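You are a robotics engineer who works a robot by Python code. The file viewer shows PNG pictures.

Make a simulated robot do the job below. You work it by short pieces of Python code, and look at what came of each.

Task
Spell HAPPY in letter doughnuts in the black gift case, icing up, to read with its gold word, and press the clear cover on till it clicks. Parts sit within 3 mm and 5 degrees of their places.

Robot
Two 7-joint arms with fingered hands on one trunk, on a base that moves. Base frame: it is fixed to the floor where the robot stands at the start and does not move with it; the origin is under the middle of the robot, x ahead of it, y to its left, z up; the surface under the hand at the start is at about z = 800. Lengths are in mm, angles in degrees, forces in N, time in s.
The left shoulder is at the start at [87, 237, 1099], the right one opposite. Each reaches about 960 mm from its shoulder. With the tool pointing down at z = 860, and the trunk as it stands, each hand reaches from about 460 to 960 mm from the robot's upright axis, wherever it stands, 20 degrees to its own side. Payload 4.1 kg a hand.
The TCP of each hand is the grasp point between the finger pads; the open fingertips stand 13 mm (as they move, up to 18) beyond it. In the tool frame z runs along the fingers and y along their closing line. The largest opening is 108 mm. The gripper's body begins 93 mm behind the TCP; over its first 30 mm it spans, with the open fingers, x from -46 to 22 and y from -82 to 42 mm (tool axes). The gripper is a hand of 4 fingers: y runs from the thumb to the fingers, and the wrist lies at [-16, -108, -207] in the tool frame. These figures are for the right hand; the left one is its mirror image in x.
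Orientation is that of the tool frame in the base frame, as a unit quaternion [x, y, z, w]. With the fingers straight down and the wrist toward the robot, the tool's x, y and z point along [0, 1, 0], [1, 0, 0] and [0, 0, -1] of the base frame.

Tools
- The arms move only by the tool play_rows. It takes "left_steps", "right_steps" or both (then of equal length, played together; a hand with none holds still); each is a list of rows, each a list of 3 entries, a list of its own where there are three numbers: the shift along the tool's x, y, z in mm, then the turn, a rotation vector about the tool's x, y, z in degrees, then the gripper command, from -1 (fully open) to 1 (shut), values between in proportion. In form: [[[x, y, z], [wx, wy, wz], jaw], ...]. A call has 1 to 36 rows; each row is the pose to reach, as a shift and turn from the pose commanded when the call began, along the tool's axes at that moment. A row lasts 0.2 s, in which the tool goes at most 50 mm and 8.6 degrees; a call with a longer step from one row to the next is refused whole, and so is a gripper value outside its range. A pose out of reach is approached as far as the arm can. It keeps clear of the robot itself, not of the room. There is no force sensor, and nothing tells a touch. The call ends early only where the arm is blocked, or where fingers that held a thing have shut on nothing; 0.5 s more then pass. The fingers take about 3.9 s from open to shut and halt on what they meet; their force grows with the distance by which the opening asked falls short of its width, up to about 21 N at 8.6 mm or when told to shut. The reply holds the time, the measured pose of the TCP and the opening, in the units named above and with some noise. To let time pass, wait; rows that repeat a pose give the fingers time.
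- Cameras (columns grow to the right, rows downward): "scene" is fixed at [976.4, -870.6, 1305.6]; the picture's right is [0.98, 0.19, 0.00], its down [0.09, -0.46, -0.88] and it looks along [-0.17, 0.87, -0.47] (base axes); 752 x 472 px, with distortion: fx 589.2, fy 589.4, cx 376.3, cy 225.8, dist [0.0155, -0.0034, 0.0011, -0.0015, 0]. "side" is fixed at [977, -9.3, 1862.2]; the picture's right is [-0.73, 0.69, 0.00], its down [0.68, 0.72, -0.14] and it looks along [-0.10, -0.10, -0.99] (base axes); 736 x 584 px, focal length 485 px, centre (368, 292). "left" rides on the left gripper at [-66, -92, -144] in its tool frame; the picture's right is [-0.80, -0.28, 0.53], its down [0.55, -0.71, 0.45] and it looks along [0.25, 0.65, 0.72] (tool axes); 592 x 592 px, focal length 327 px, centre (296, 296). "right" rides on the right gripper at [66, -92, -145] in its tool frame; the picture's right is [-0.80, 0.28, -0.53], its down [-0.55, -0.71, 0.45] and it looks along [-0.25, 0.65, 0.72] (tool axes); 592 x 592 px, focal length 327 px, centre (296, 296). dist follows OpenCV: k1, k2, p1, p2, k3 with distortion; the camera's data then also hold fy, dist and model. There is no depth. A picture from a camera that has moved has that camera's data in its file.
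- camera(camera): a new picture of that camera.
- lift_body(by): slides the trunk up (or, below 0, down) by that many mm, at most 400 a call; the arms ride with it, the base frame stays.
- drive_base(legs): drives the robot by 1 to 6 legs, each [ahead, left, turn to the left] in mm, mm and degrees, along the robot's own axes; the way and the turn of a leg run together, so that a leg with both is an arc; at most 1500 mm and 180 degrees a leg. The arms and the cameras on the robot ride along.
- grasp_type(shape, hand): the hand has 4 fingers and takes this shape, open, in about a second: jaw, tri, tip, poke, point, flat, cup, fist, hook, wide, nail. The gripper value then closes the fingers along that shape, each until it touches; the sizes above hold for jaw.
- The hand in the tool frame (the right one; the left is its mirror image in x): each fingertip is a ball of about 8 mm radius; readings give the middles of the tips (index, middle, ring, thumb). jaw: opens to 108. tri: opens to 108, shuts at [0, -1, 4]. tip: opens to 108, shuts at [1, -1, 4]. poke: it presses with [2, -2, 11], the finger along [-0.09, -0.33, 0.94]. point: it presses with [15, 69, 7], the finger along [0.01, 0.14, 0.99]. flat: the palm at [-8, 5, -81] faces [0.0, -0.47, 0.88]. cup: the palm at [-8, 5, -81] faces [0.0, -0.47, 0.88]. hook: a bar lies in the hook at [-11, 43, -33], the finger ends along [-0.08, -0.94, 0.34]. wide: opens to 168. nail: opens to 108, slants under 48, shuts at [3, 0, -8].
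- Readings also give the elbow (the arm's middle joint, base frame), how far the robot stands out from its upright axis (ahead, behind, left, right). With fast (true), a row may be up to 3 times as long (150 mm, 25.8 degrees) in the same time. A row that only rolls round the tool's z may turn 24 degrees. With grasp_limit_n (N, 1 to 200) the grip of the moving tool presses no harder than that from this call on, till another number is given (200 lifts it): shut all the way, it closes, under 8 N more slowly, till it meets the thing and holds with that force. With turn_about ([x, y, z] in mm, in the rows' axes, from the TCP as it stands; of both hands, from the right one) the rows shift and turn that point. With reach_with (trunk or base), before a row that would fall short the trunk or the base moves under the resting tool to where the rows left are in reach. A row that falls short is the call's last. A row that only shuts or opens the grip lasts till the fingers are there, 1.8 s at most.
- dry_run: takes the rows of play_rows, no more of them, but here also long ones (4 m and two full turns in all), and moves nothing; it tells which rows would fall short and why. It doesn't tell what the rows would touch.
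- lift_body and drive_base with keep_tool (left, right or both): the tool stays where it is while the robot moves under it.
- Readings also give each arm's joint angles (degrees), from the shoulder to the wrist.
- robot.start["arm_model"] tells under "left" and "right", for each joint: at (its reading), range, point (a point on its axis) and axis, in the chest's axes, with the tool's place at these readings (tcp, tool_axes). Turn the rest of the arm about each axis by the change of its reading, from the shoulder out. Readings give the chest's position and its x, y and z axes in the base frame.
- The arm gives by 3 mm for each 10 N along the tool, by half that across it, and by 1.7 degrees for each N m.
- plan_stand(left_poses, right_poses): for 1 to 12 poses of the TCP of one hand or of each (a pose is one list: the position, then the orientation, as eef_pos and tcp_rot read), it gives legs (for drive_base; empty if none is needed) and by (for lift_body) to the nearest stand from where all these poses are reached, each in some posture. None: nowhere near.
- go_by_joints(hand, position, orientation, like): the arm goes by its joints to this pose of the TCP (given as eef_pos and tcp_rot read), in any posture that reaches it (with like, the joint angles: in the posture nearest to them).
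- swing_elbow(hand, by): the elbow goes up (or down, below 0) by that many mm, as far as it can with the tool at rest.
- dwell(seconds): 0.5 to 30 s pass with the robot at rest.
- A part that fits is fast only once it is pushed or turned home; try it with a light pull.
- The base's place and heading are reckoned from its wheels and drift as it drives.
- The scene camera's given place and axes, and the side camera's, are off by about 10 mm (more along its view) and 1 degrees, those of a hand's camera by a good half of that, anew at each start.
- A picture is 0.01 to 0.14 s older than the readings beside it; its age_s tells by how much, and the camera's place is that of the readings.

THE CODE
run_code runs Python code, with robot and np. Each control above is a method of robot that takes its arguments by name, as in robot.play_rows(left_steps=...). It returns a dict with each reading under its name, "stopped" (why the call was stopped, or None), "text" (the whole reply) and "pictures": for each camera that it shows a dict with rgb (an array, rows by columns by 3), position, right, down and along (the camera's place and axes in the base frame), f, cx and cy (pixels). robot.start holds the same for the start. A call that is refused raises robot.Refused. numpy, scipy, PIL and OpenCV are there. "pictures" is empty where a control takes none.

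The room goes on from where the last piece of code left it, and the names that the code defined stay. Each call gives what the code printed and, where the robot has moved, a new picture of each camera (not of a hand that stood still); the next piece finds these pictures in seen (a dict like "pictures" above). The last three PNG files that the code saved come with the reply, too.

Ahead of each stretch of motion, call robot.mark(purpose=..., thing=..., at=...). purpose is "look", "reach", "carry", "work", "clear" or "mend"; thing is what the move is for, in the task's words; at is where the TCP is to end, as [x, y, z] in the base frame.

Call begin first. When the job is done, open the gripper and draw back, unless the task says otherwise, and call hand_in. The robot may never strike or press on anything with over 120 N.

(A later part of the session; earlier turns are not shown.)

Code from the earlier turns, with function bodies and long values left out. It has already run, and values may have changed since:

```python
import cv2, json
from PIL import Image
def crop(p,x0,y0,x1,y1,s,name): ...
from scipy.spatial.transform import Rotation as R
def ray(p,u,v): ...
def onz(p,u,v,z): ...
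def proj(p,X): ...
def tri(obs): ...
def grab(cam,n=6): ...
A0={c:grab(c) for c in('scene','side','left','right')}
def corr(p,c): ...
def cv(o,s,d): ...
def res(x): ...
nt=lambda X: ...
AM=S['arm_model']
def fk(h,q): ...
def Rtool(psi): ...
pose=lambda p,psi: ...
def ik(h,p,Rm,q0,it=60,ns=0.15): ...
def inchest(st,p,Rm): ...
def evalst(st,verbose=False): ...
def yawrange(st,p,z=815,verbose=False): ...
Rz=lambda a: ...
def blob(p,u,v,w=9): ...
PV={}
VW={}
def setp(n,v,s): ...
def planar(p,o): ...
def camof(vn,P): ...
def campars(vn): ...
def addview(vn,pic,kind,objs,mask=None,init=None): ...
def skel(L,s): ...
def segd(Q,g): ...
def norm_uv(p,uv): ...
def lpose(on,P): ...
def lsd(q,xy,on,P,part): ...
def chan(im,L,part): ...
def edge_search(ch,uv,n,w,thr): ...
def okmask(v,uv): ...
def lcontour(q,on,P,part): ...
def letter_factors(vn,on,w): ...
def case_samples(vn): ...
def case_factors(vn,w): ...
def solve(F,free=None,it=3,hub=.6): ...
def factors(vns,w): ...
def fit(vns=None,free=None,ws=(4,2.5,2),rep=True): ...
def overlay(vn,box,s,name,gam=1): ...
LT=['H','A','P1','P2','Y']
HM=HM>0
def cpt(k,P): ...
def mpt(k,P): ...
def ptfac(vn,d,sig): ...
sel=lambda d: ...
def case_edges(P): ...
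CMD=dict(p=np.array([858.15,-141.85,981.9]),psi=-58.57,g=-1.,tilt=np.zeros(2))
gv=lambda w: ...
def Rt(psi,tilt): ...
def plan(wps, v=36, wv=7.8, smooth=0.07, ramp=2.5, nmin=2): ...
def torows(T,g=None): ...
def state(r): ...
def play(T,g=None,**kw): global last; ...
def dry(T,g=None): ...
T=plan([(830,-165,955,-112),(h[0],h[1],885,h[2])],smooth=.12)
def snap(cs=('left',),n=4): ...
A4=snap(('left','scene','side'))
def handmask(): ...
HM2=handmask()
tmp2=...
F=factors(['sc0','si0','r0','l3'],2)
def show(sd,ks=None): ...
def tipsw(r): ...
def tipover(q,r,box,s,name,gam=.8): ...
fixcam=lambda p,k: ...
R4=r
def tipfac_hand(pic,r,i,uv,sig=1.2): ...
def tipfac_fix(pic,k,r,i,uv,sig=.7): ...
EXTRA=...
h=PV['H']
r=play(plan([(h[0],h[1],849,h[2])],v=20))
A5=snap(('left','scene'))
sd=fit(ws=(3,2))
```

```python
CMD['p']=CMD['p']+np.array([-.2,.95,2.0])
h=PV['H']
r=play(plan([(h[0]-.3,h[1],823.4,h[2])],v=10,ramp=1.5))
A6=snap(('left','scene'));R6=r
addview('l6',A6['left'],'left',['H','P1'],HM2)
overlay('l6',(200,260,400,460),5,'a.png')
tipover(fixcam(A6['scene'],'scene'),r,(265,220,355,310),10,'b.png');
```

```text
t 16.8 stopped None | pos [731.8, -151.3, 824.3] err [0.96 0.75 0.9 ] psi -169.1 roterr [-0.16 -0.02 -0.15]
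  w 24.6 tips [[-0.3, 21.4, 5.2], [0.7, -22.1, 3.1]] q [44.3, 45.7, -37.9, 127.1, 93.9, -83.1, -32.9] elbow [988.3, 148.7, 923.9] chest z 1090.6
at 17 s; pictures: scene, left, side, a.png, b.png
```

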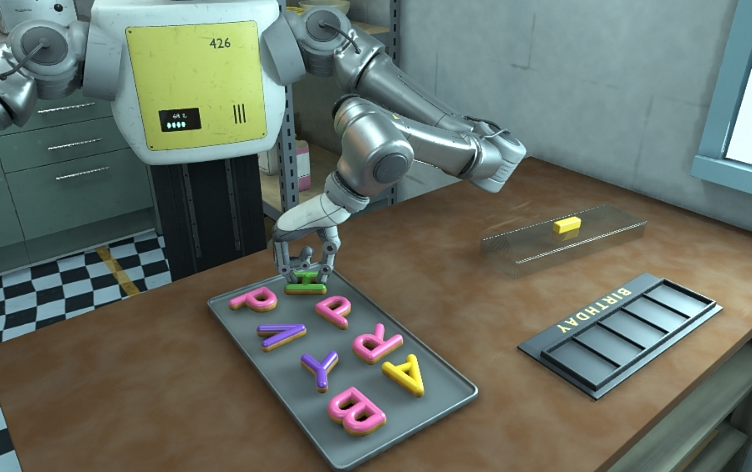

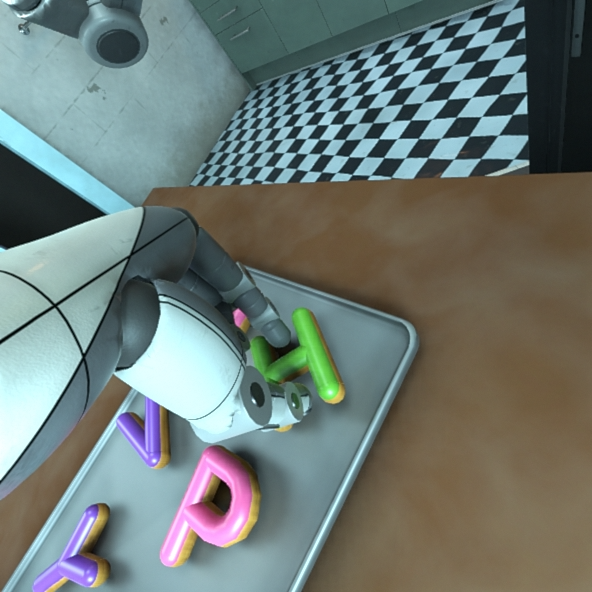

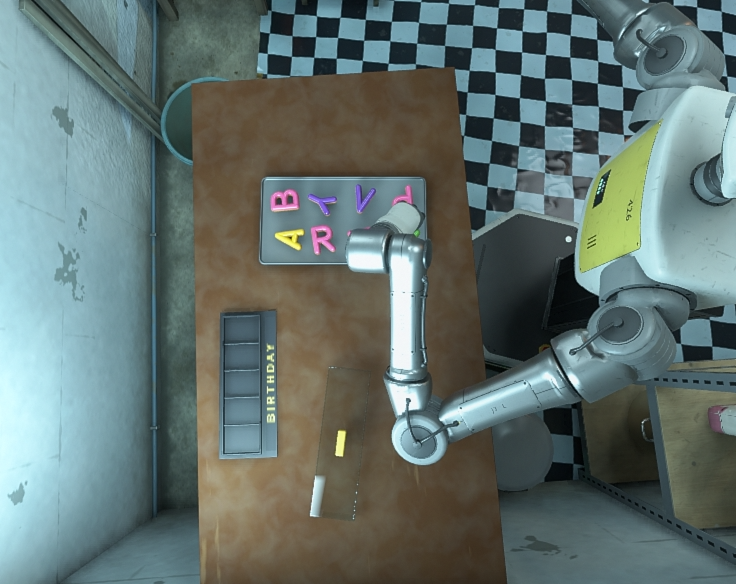

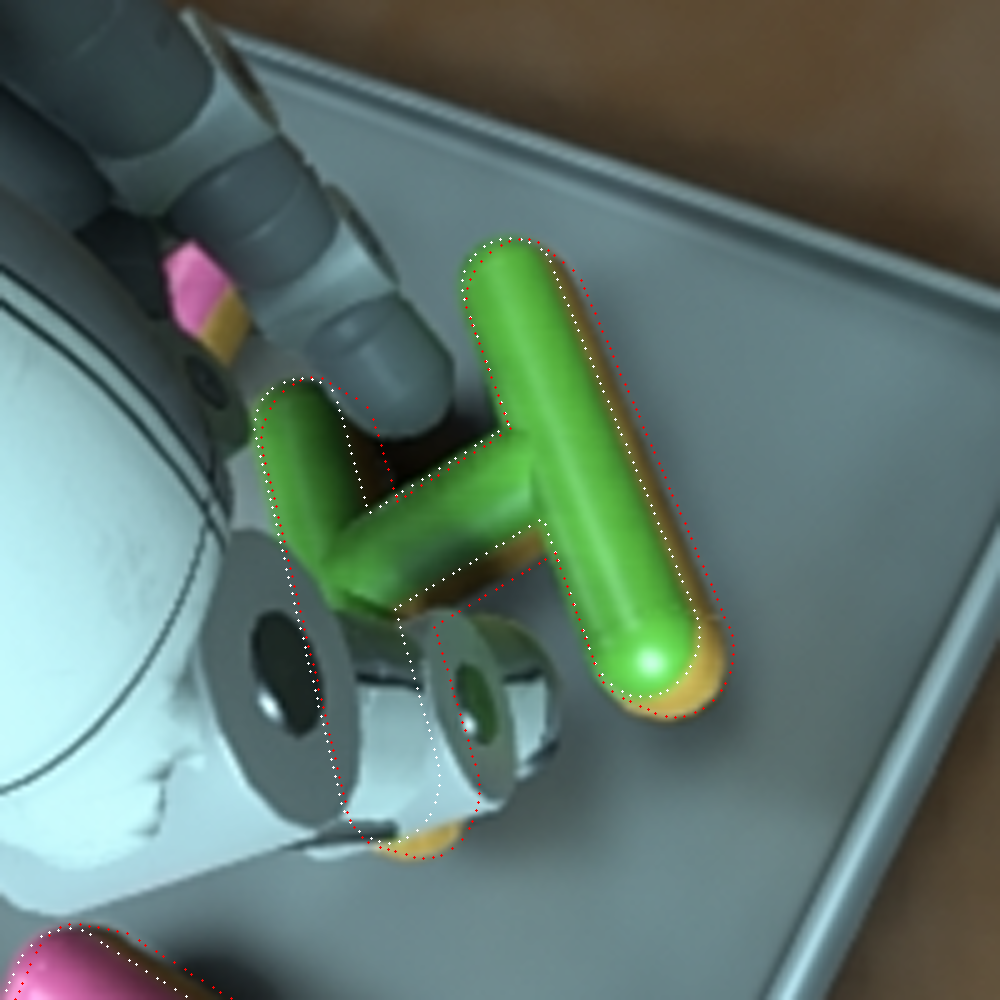

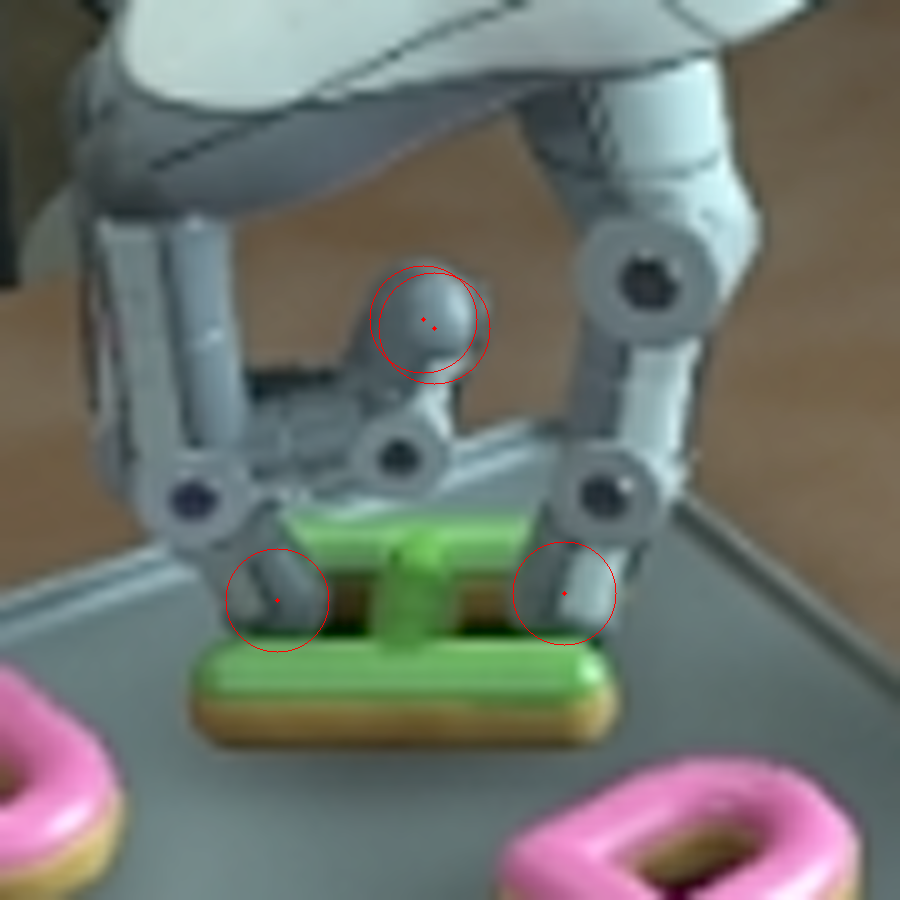

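```python
hold=lambda n=1:np.tile(np.r_[CMD['p'],CMD['psi'],CMD['tilt']],(n,1))
r=play(hold(),1.0,grasp_limit_n=8)
A7=snap(('left',));R7=r
def pocket(i):
    c=PV['case'];return c[[0,1,3]]+Rz(c[2]-90)@[(i-2)*PV['cdim'][9],0,0]
robot.mark(purpose='carry',thing='letter doughnut H',at=(pocket(0)+[0,0,14]).round(0).tolist())
r=play(plan([(*CMD['p'][:2],872)],v=16,ramp=2))
A8=snap(('left','scene'));R8=r
crop(A7['left'],200,260,400,460,4,'a.png');crop(A8['left'],200,260,400,460,4,'b.png');crop(A8['scene'],265,200,355,290,9,'c.png')
```

```text
t 18.3 stopped None | pos [731.3, -151.6, 824.3] err [0.46 0.45 0.9 ] psi -169.1 roterr [-0.16 -0.02 -0.15]
  w 6.5 tips [[-1.3, 9.4, 5.4], [0.5, -14.8, 3.2]] q [44.3, 45.7, -37.9, 127.1, 93.9, -83.1, -32.9] elbow [988.3, 148.7, 923.9] chest z 1090.6
t 19.7 stopped stopped in row 6 (left hand): the held thing left the tool; the commanded pose is now the measured one | pos [731.2, -152.1, 869.4] err [ 0.36 -0.05 -2.6 ] psi -169.1 roterr [-0.02  0.16 -0.15]
  w 0.0 tips [[-2.4, 4.5, 5.1], [-0.4, -9.3, 4.7]] q [48.6, 46.8, -35.0, 128.1, 98.9, -84.8, -29.3] elbow [995.4, 135.3, 952.7] chest z 1090.6
t: 19.7
left_eef_pos: [731.2, -152.1, 869.4]
left_tcp_rot: [0.771, -0.637, 0.001, 0.001]
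left_grip_width: 0.0
left_shape: tip
left_fingertips: [[-2.4, 4.5, 5.1], [9.3, -4.6, -50.7], [27.4, -8.0, -60.2], [-0.4, -9.3, 4.7]]
left_joint angles: [48.6, 46.8, -35.0, 128.1, 98.9, -84.8, -29.3]
left_elbow: [995.4, 135.3, 952.7]
right_eef_pos: [377.3, -473.9, 1024.1]
right_tcp_rot: [0.963, 0.271, 0.0, 0.0]
right_grip_width: 108.2
right_shape: jaw
right_fingertips: [[9.3, 61.1, 4.1], [-10.2, 62.2, 3.8], [-27.9, 61.5, 0.2], [-6.5, -60.2, 1.6]]
right_joint angles: [37.3, 55.7, 4.1, 130.0, 60.5, -115.1, 41.9]
right_elbow: [110.9, -324.9, 959.8]
left joints allow a turn about the tool's z of: [170.0, -50.0]
trunk travel left (down, up): [-598.0, 342.0]
robot x, y, heading: [412.2, 199.7, -58.6]
stands out: [638.0, 289.0, 544.0, 618.0]
chest position: [414.3, 195.9, 1090.6]
chest axes: [[0.5227, -0.8525, -0.0037], [0.8525, 0.5227, 0.0007], [0.0013, -0.0036, 1.0]]
stopped in row 6 (left hand): the held thing left the tool; the commanded pose is now the measured one
at 20 s; pictures: scene, left, side, a.png, b.png, c.png
```

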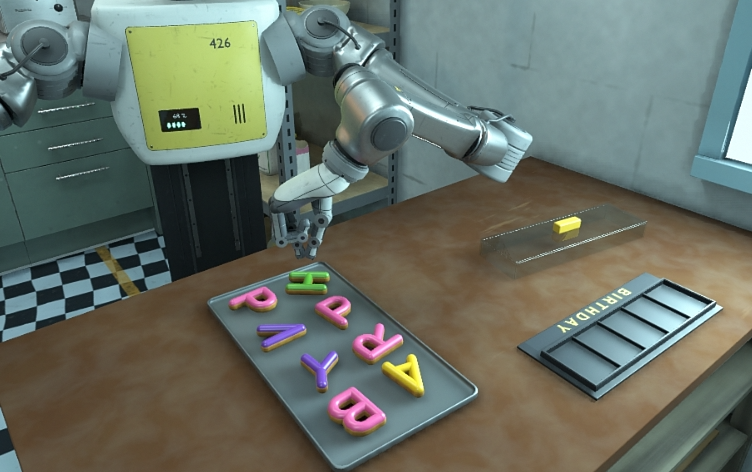

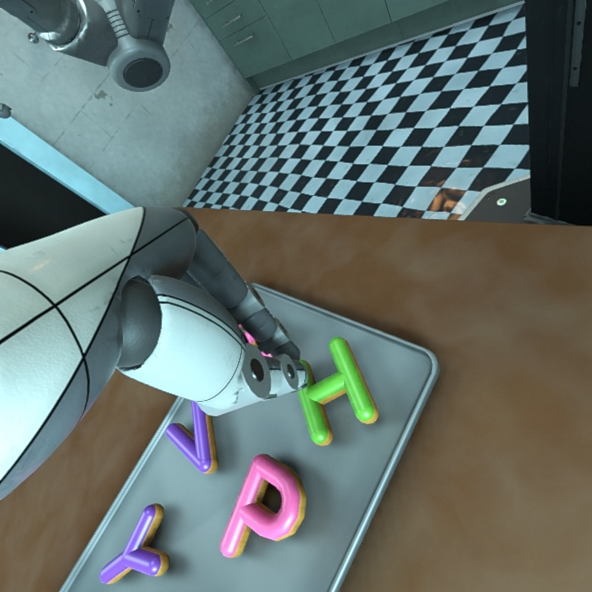

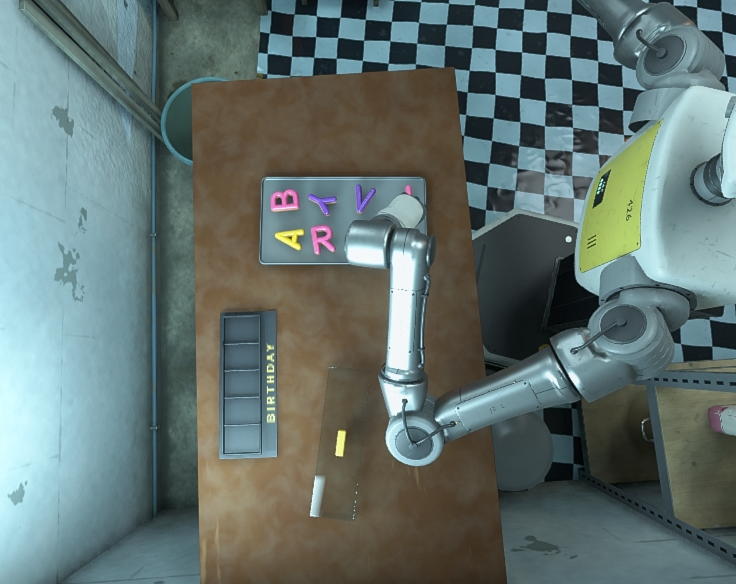

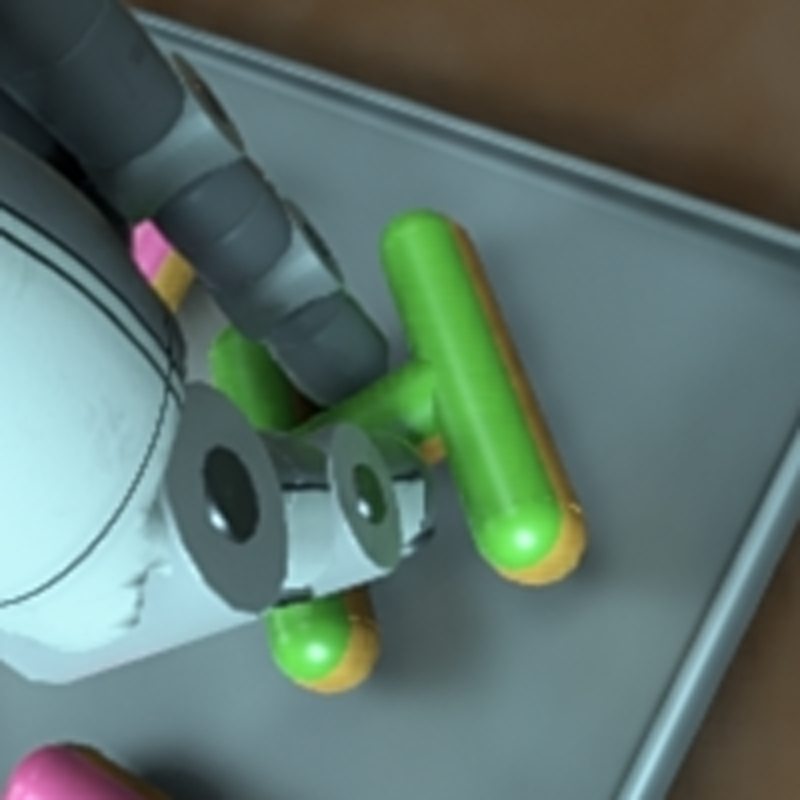

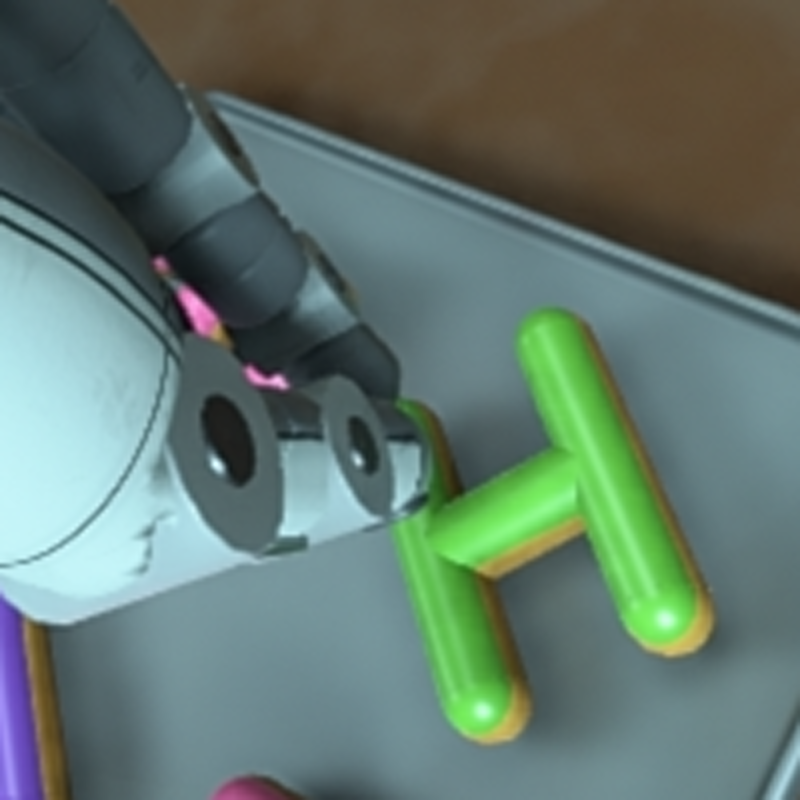

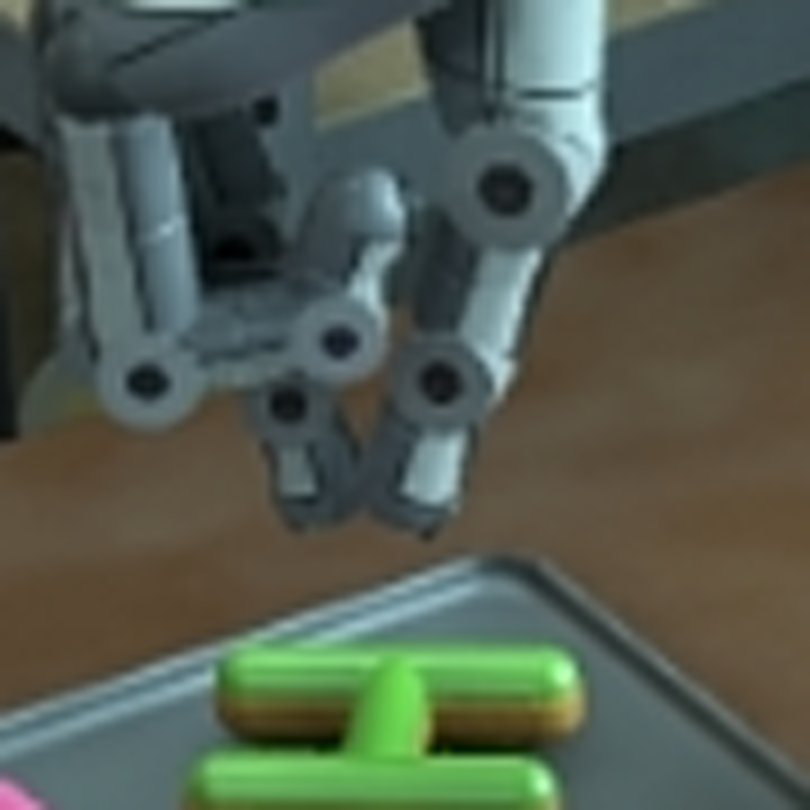

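```python
CMD['p']=np.array([731.2,-152.0,869.4])
def cropg(p,box,s,name,gam=.7):
    x0,y0,x1,y1=box;im=cv2.resize(p['rgb'][y0:y1,x0:x1],None,fx=s,fy=s,interpolation=cv2.INTER_CUBIC);im=(255*(im/255.)**gam).astype(np.uint8)
    if name: Image.fromarray(im).save(name)
    return im
cropg(A6['left'],(20,430,280,592),5,'a.png',.8)
cropg(A0['scene'],(310,370,490,472),7,'b.png',.7)
cropg(A0['left'],(492,0,592,155),8,'c.png',.8);
```

```text
at 20 s; pictures: a.png, b.png, c.png
```

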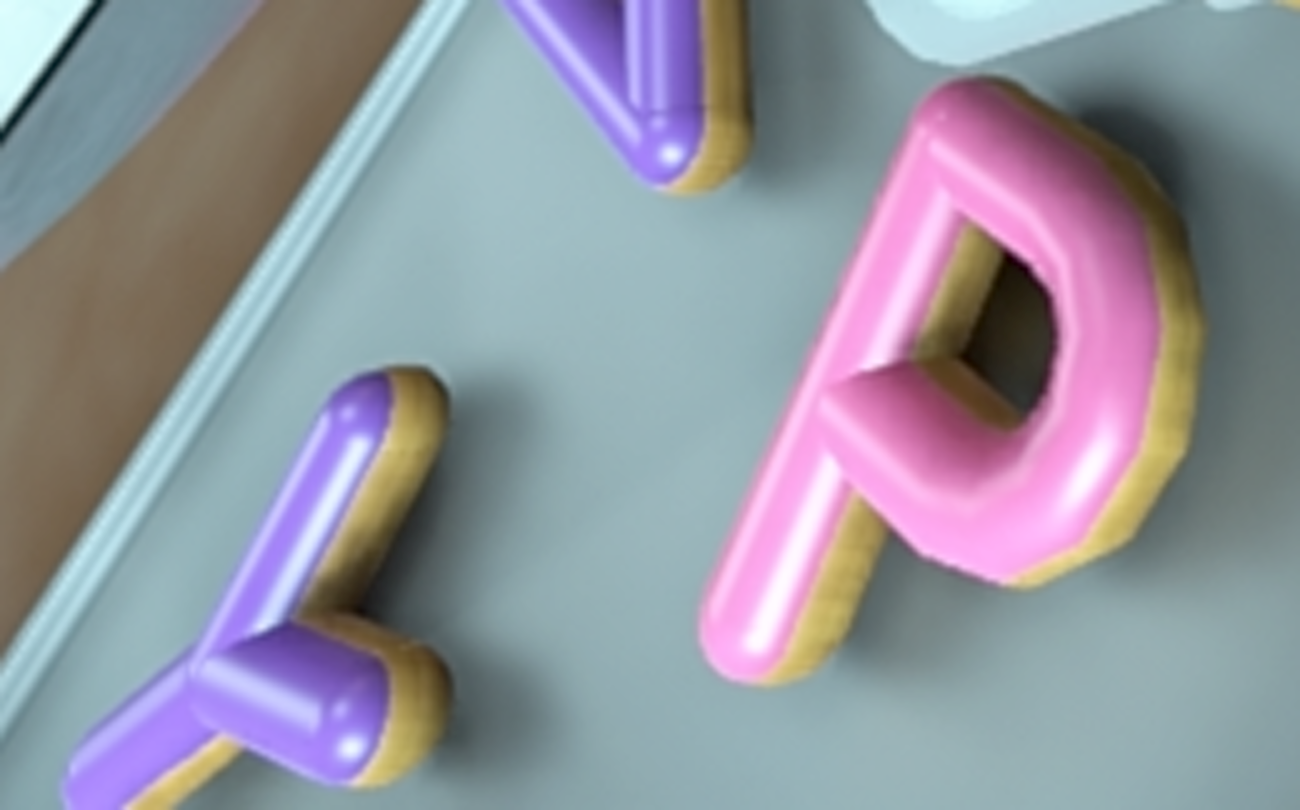

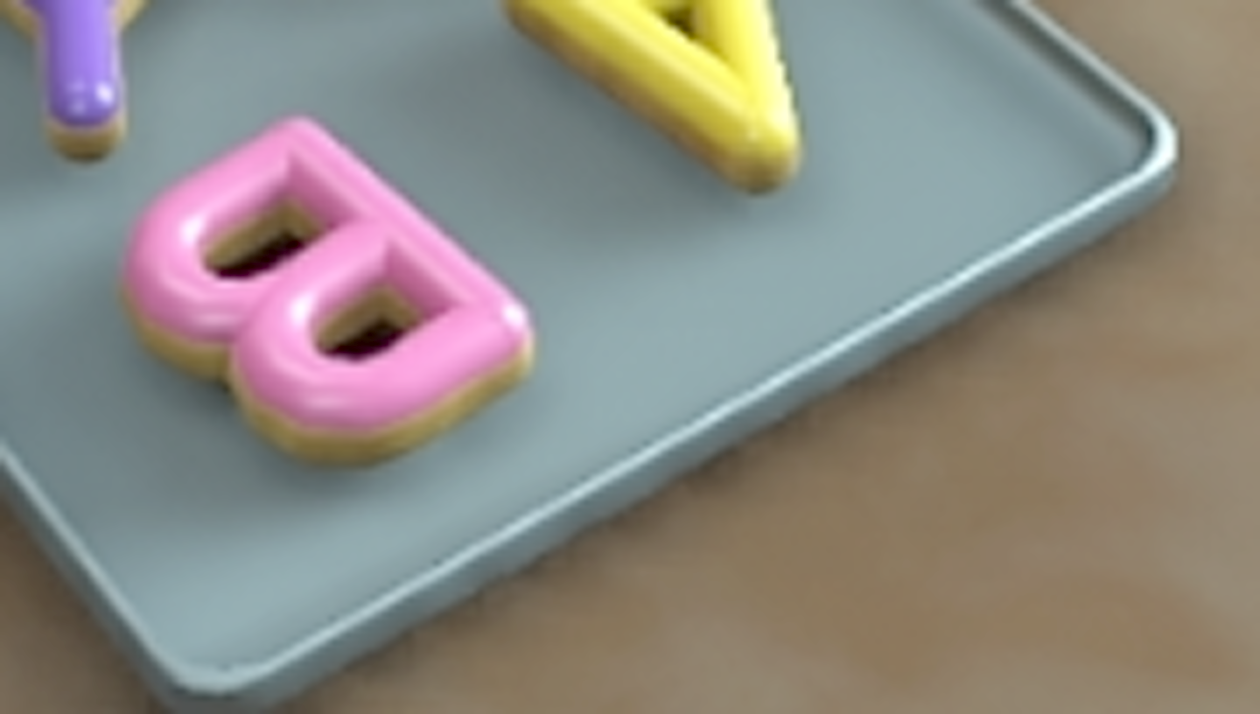

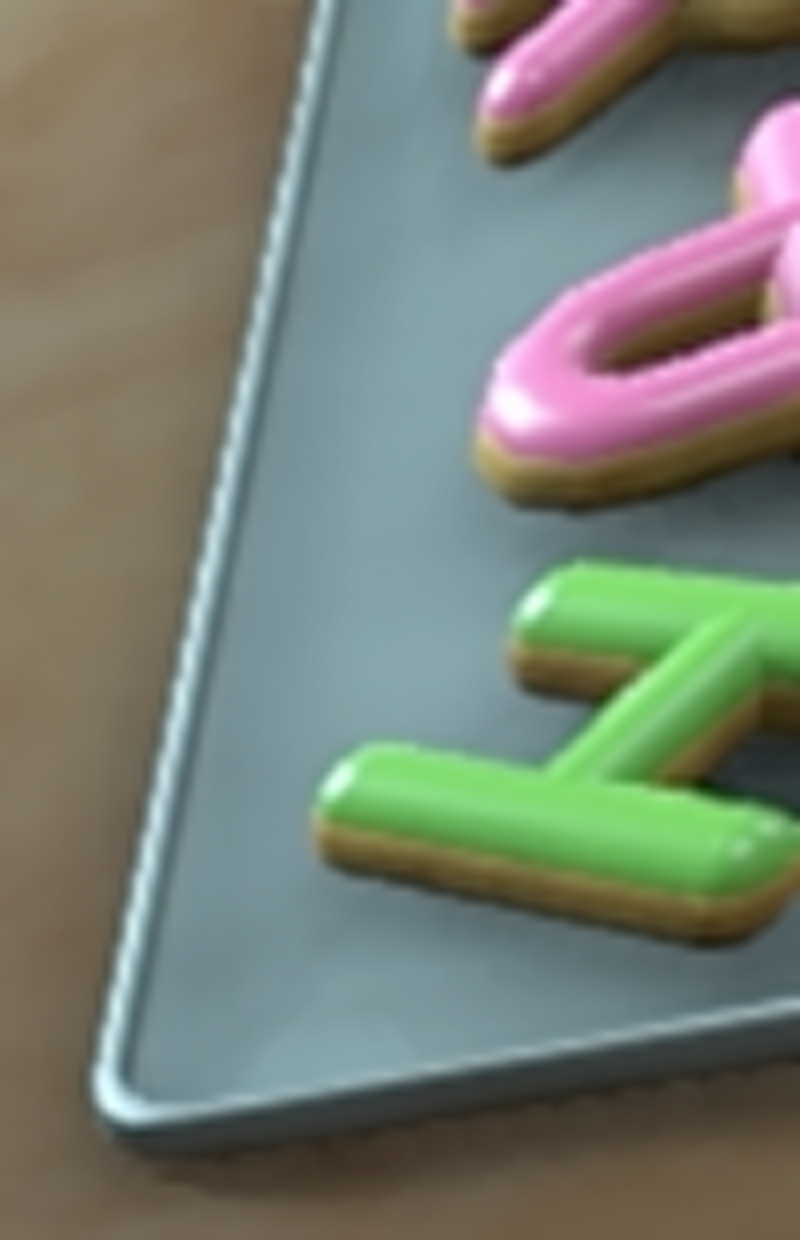

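```python
def lsd(q,xy,on,P,part):
    s=P['shape'];t,M=lpose(on,P)
    D=(xy[:,:1]*q['right']+xy[:,1:]*q['down']+q['along'])@M;o=(q['position']-t)@M
    if part=='i':
        a=np.linspace(np.arcsin(np.clip((s[4]-s[5])/s[2],-.9,.9)),1.35,9);zs=s[5]+s[2]*np.sin(a);rr=s[2]*np.cos(a)
    else: a=np.linspace(-1.3,.6,10);zs=s[3]*(1+np.sin(a));rr=s[3]*np.cos(a)
    Q=o[:2]+D[:,None,:2]*((zs-o[2])[None,:]/D[:,2:3])[...,None]
    return (segd(Q,skel(on[0],s))-rr).min(1)
PV['ztray']-=3.3;PV['shape'][4:6]+=3.3
sd=fit(ws=(2,2),rep=False);show(sd,['he','H','ztray','case','shape','cdim','vl6'])
F=factors(list(VW),2);print(' '.join(f'{a}/{b}{c}:{len(f(PV))}:{np.median(np.abs(f(PV))):.2f}:{np.median(f(PV)):.2f}' for f,_,(a,b,c) in F if c=='d'))
setp('H2',PV['H']+[2.6,.5,0],[20,20,20])
HM3=HM2.copy();HM3[330:400,250:312]=True
addview('l8',A8['left'],'left',['H2','P1','Y'],HM3);addview('sc8',A8['scene'],'scene',['H2'])
fit(['l8','sc8'],['H2','vl8'],ws=(5,3))
sd=fit(ws=(2,),rep=False);show(sd,['he','H','H2','ztray','vl8'])
overlay('l6',(20,280,380,592),3.5,'a.png');
```

```text
he [ 5.5  -1.08 -6.5   0.1  -0.02 -0.09] [0.7  0.7  0.87 0.19 0.17 0.24]
shape [ 16.88  24.65   6.     7.08  11.12  11.2   16.15 -12.21  16.75  -0.43  16.84   2.53  -3.03   0.14] [0.08 0.12 0.04 0.07 0.13 0.13 0.18 0.35 0.11 0.26 0.08 0.26 0.09 0.09]
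ztray [805.91] [0.81]
H [ 731.29 -152.2  -169.25] [0.5  0.64 0.33]
case [1199.5  -165.27  -41.96  805.12] [2.03 2.41 0.33 0.9 ]
cdim [143.88  39.59   2.26   8.65   5.87   1.9  152.59  47.79  71.86  56.26   0.61] [0.69 0.24 0.34 0.2  0.25 0.28 0.72 0.3  0.39 0.29 0.18]
vl6 [ 0.15 -0.08  0.06  0.03  0.04 -0.05] [0.48 0.46 0.45 0.11 0.11 0.08]
sc0/Hd:54:0.06:-0.05 sc0/Ad:45:0.12:0.08 sc0/P1d:45:0.08:0.06 sc0/P2d:56:0.09:0.03 sc0/Yd:46:0.20:0.12 r0/Hd:88:0.17:-0.17 r0/Ad:48:0.16:-0.16 r0/P1d:72:0.09:-0.03 r0/P2d:93:0.10:-0.01 r0/Yd:51:0.17:-0.05 l3/Hd:119:0.09:-0.04 l3/Ad:42:0.19:-0.05 l3/P1d:77:0.11:0.02 l3/P2d:19:0.14:0.14 l3/Yd:60:0.29:0.29 l4/Hd:115:0.12:-0.03 l4/P1d:99:0.17:0.12 l4/Yd:90:0.22:0.06 l5/Hd:96:0.15:-0.13 l5/P1d:106:0.18:0.10 l5/P2d:15:0.19:0.19 l5/Yd:95:0.16:-0.06 l6/Hd:66:0.16:-0.14 l6/P1d:101:0.19:0.02
l8/H2i:186:0.15 l8/P1i:220:0.13 l8/Yi:188:0.20 sc8/H2i:163:0.11
he [ 5.42 -1.04 -6.39  0.14  0.02 -0.01] [0.69 0.67 0.86 0.18 0.15 0.22]
ztray [805.93] [0.81]
H [ 731.32 -152.07 -169.35] [0.48 0.6  0.3 ]
H2 [ 733.39 -151.29 -170.83] [0.5  0.61 0.34]
vl8 [-0.29 -0.37 -0.04  0.02 -0.06  0.05] [0.42 0.44 0.44 0.09 0.09 0.07]
at 20 s; pictures: a.png
```

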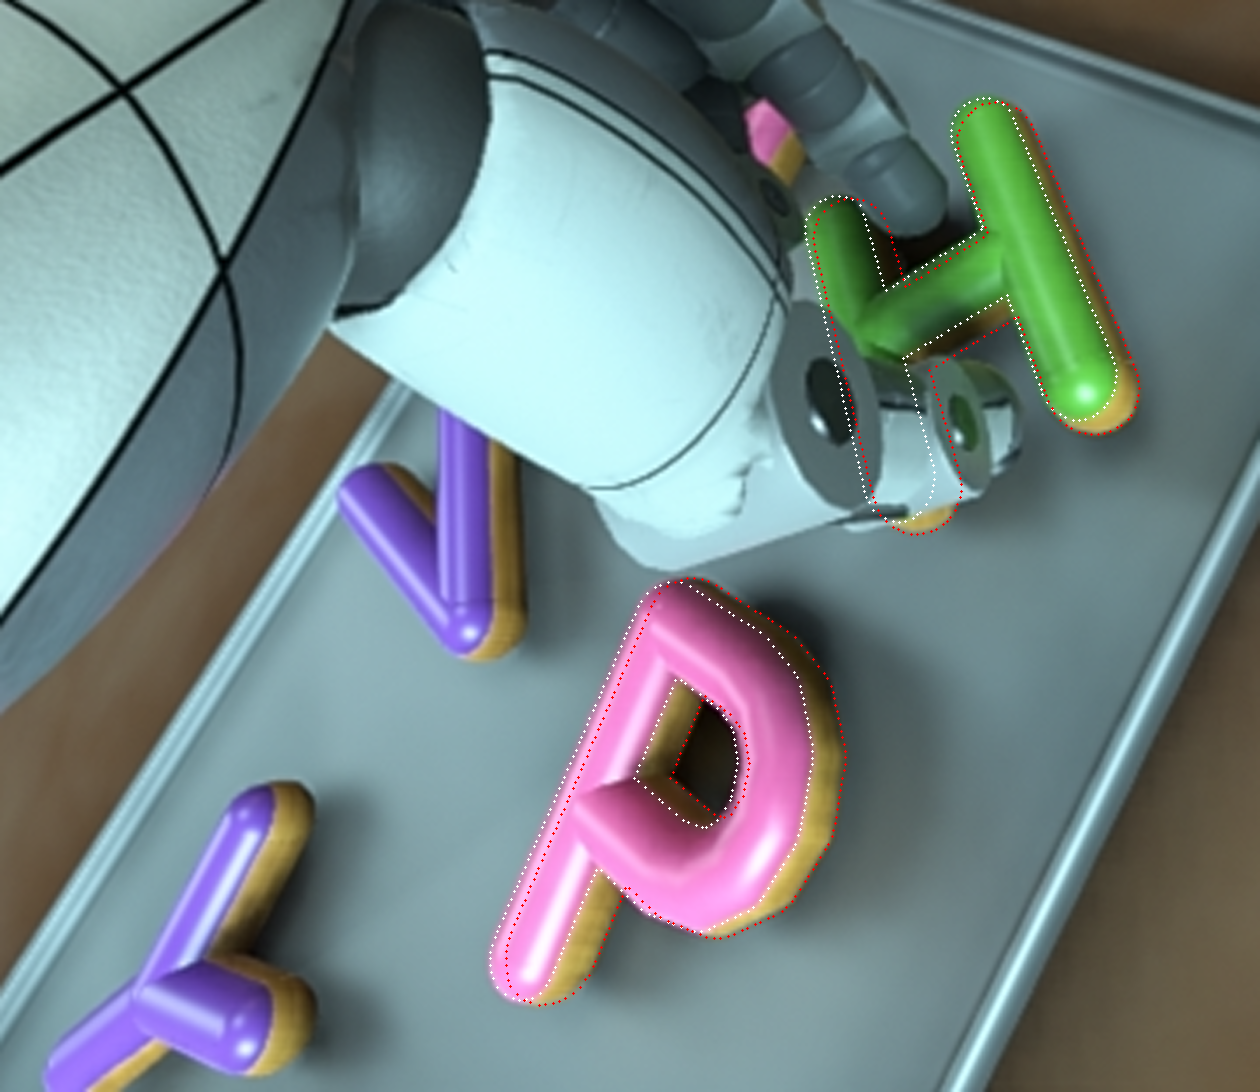

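```python
def simq(T,q0,verbose=True):
    q=np.array(q0,float);st=[412.2,199.7,-58.6,last['chest position'][2]-1090];out=[]
    for t in T:
        q,e,pts=ik('left',*inchest(st,t[:3],Rt(t[3],t[4:])),q,it=5,ns=0)
        out.append(np.r_[q,Rz(-58.6)@(pts[3]+[3,0,0])+[412.2,199.7,1090+st[3]],e])
    return np.array(out)
print(simq(T,AM['left']['at'])[-1])
h=PV['H2']
def tcp_for(c,psi,z,mid=(-.4,-2.2)):
    p=np.r_[c[:2],0]-Rtool(psi)@[mid[0],mid[1],0];return (p[0],p[1],z,psi)
g=tcp_for(h,h[2],819.0)
robot.mark(purpose='mend',thing='letter doughnut H',at=[round(v) for v in g[:3]])
T1=plan([(g[0],g[1],840,g[3]),g],v=7,ramp=2);print(len(T1))
r=play(T1,gv(29))
A9=snap(('left','scene'));R9=r
addview('l9',A9['left'],'left',['H2','P1'],HM2)
overlay('l9',(200,260,400,460),4,'a.png');
```

```text
[ 47.06  43.18 -29.14 126.6   99.37 -91.46 -28.76 984.04 125.56 935.03   0.  ]
10
t 22.1 stopped None | pos [732.7, -151.0, 818.9] err [ 1.42  1.03 -0.1 ] psi -170.7 roterr [-0.17  0.15 -0.16]
  w 27.4 tips [[-0.7, 20.9, 5.7], [0.7, -23.0, 2.4]] q [44.4, 45.5, -38.6, 126.5, 94.1, -83.2, -34.9] elbow [985.9, 146.9, 924.7] chest z 1090.6
at 22 s; pictures: scene, left, side, a.png
```

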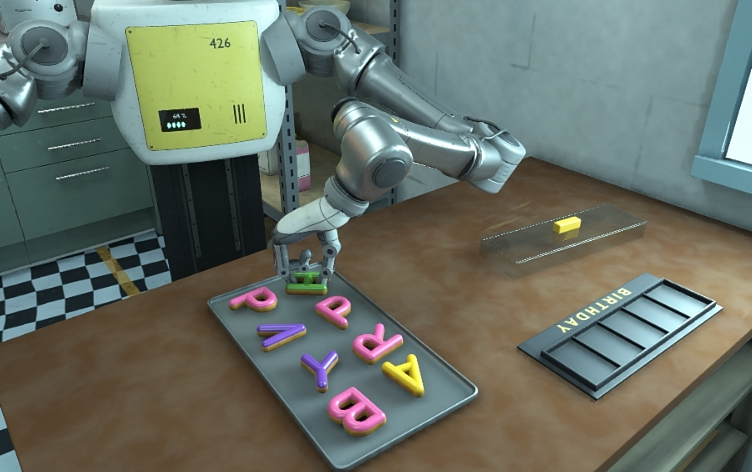

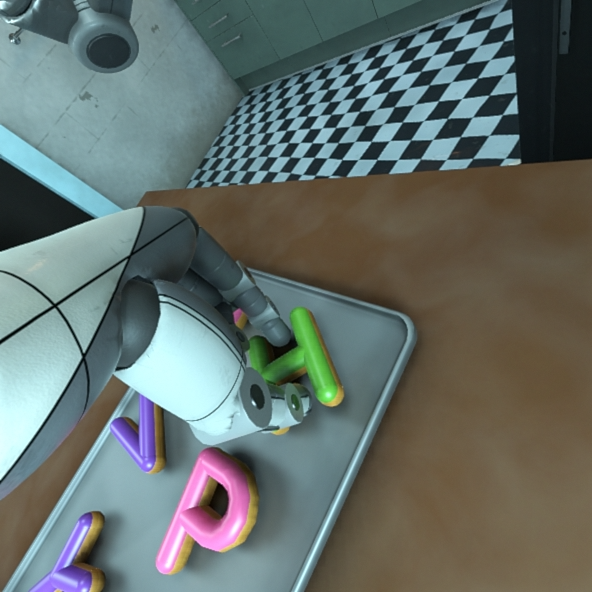

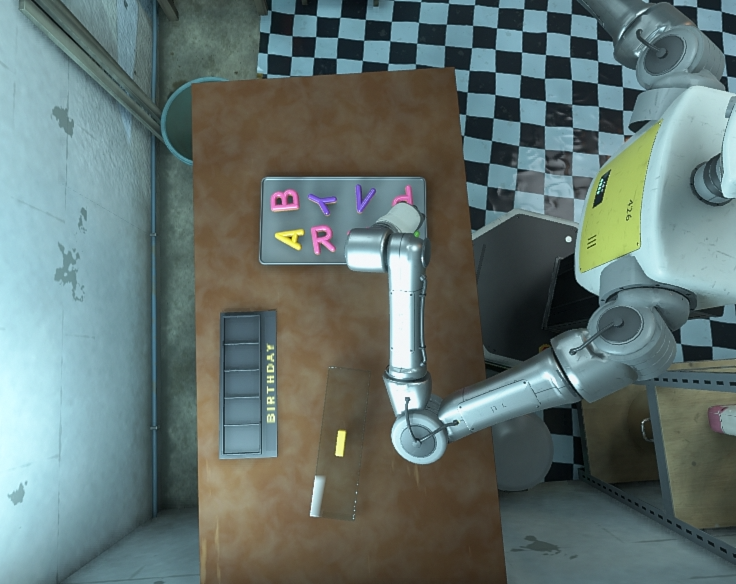

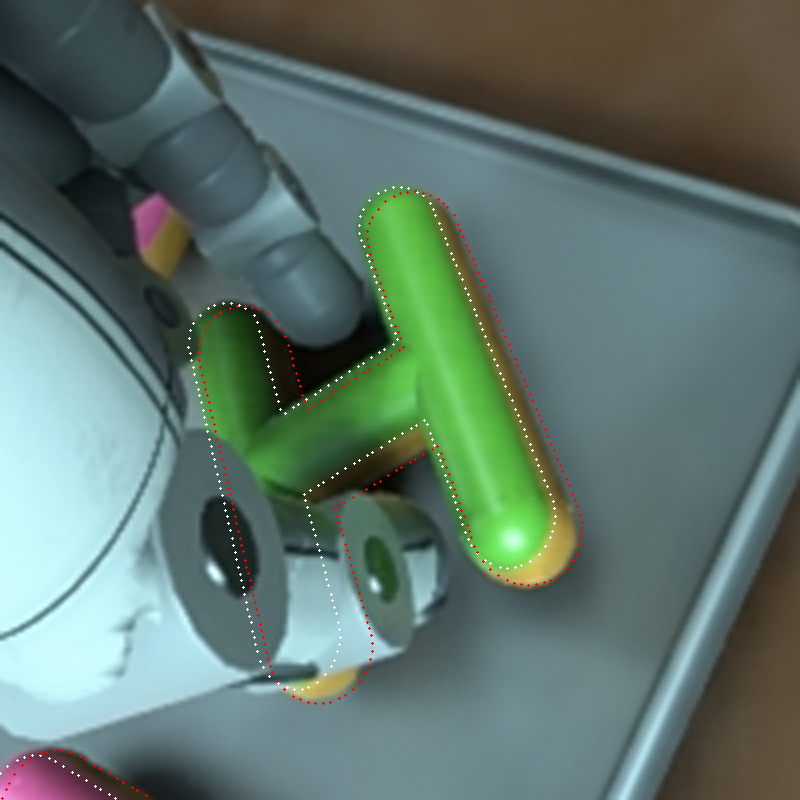

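```python
fit(['l9'],['vl9'],ws=(3,2));print(PV['vl9'])
def tcp_of(vn,r):
    # TCP as the picture fit has it
    p=VW[vn]['pic'];q=corr(p,PV['v'+vn]);M0=np.array([p['right'],p['down'],p['along']]).T;M1=np.array([q['right'],q['down'],q['along']]).T
    return q['position']+M1@np.linalg.inv(M0)@(np.array(r['left_eef_pos'])-p['position'])
print(tcp_of('l9',R9),tcp_of('l6',R6),tcp_of('l8',R8))
r=play(hold(),1.0,grasp_limit_n=8)
A10=snap(('left',));R10=r
crop(A10['left'],200,260,400,460,4,'a.png')
```

```text
l9/H2i:98:0.36 l9/P1i:224:0.20
[ 0.29 -0.64 -1.25 -0.06  0.03 -0.  ]
[ 733.17 -150.04  819.81] [ 731.78 -150.91  824.08] [ 730.79 -152.34  869.89]
t 23.6 stopped None | pos [732.6, -151.0, 819.0] err [ 1.32  1.03 -0.  ] psi -170.7 roterr [-0.19  0.31 -0.16]
  w 11.0 tips [[-1.8, 10.4, 3.9], [-0.2, -14.4, 3.7]] q [44.4, 45.5, -38.6, 126.5, 94.1, -83.1, -34.9] elbow [985.9, 146.9, 924.7] chest z 1090.6
at 24 s; pictures: scene, left, side, a.png
```

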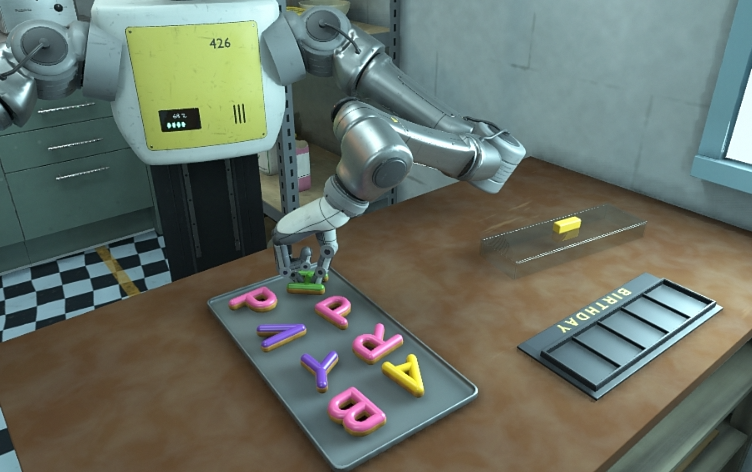

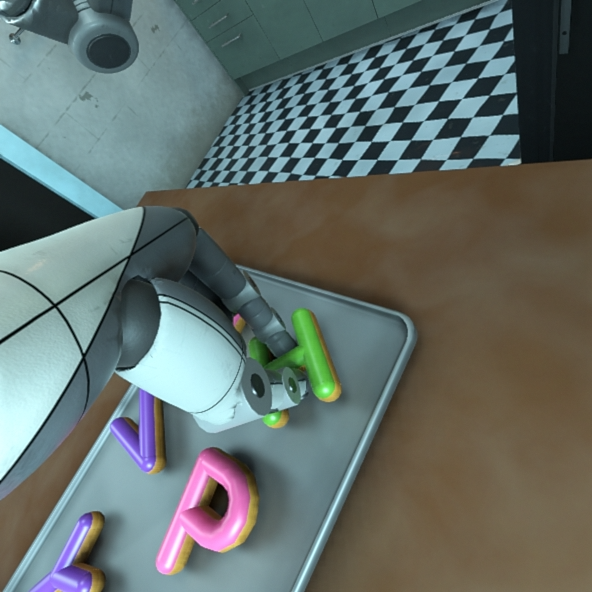

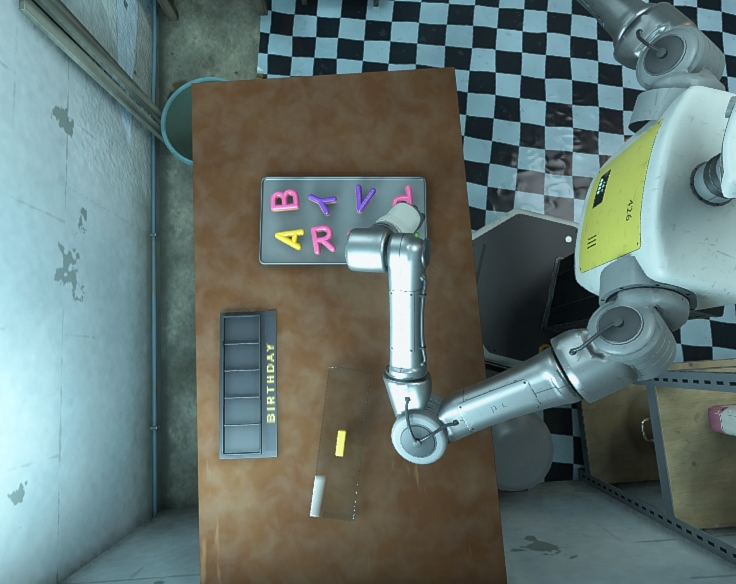

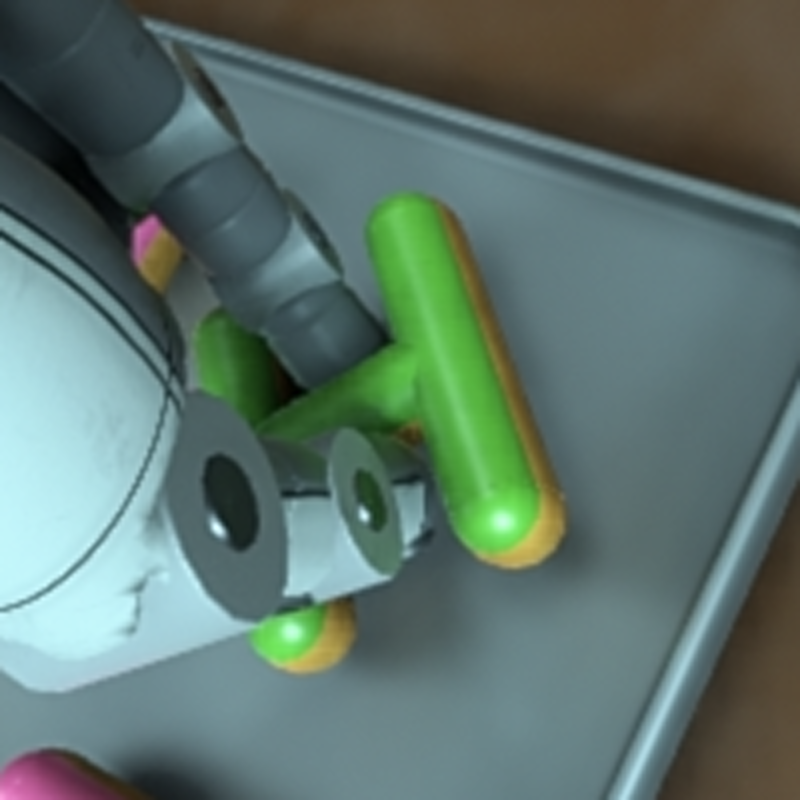

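```python
robot.mark(purpose='carry',thing='letter doughnut H',at=(pocket(0)+[0,0,14]).round(0).tolist())
r=play(plan([(*CMD['p'][:2],847)],v=8,ramp=1.5))
A11=snap(('left','scene'));R11=r
crop(A11['left'],200,260,400,460,4,'b.png');crop(A11['scene'],265,210,355,300,9,'c.png')
```

```text
t 25.1 stopped None | pos [732.3, -151.7, 847.0] err [ 1.02  0.33 -0.  ] psi -170.7 roterr [-0.1   0.24 -0.16]
  w 8.9 tips [[-1.0, 8.6, 4.3], [-0.2, -14.4, 3.7]] q [46.9, 46.3, -36.7, 127.3, 97.3, -84.2, -32.7] elbow [993.7, 140.5, 938.8] chest z 1090.6
at 25 s; pictures: scene, left, side, b.png, c.png
```

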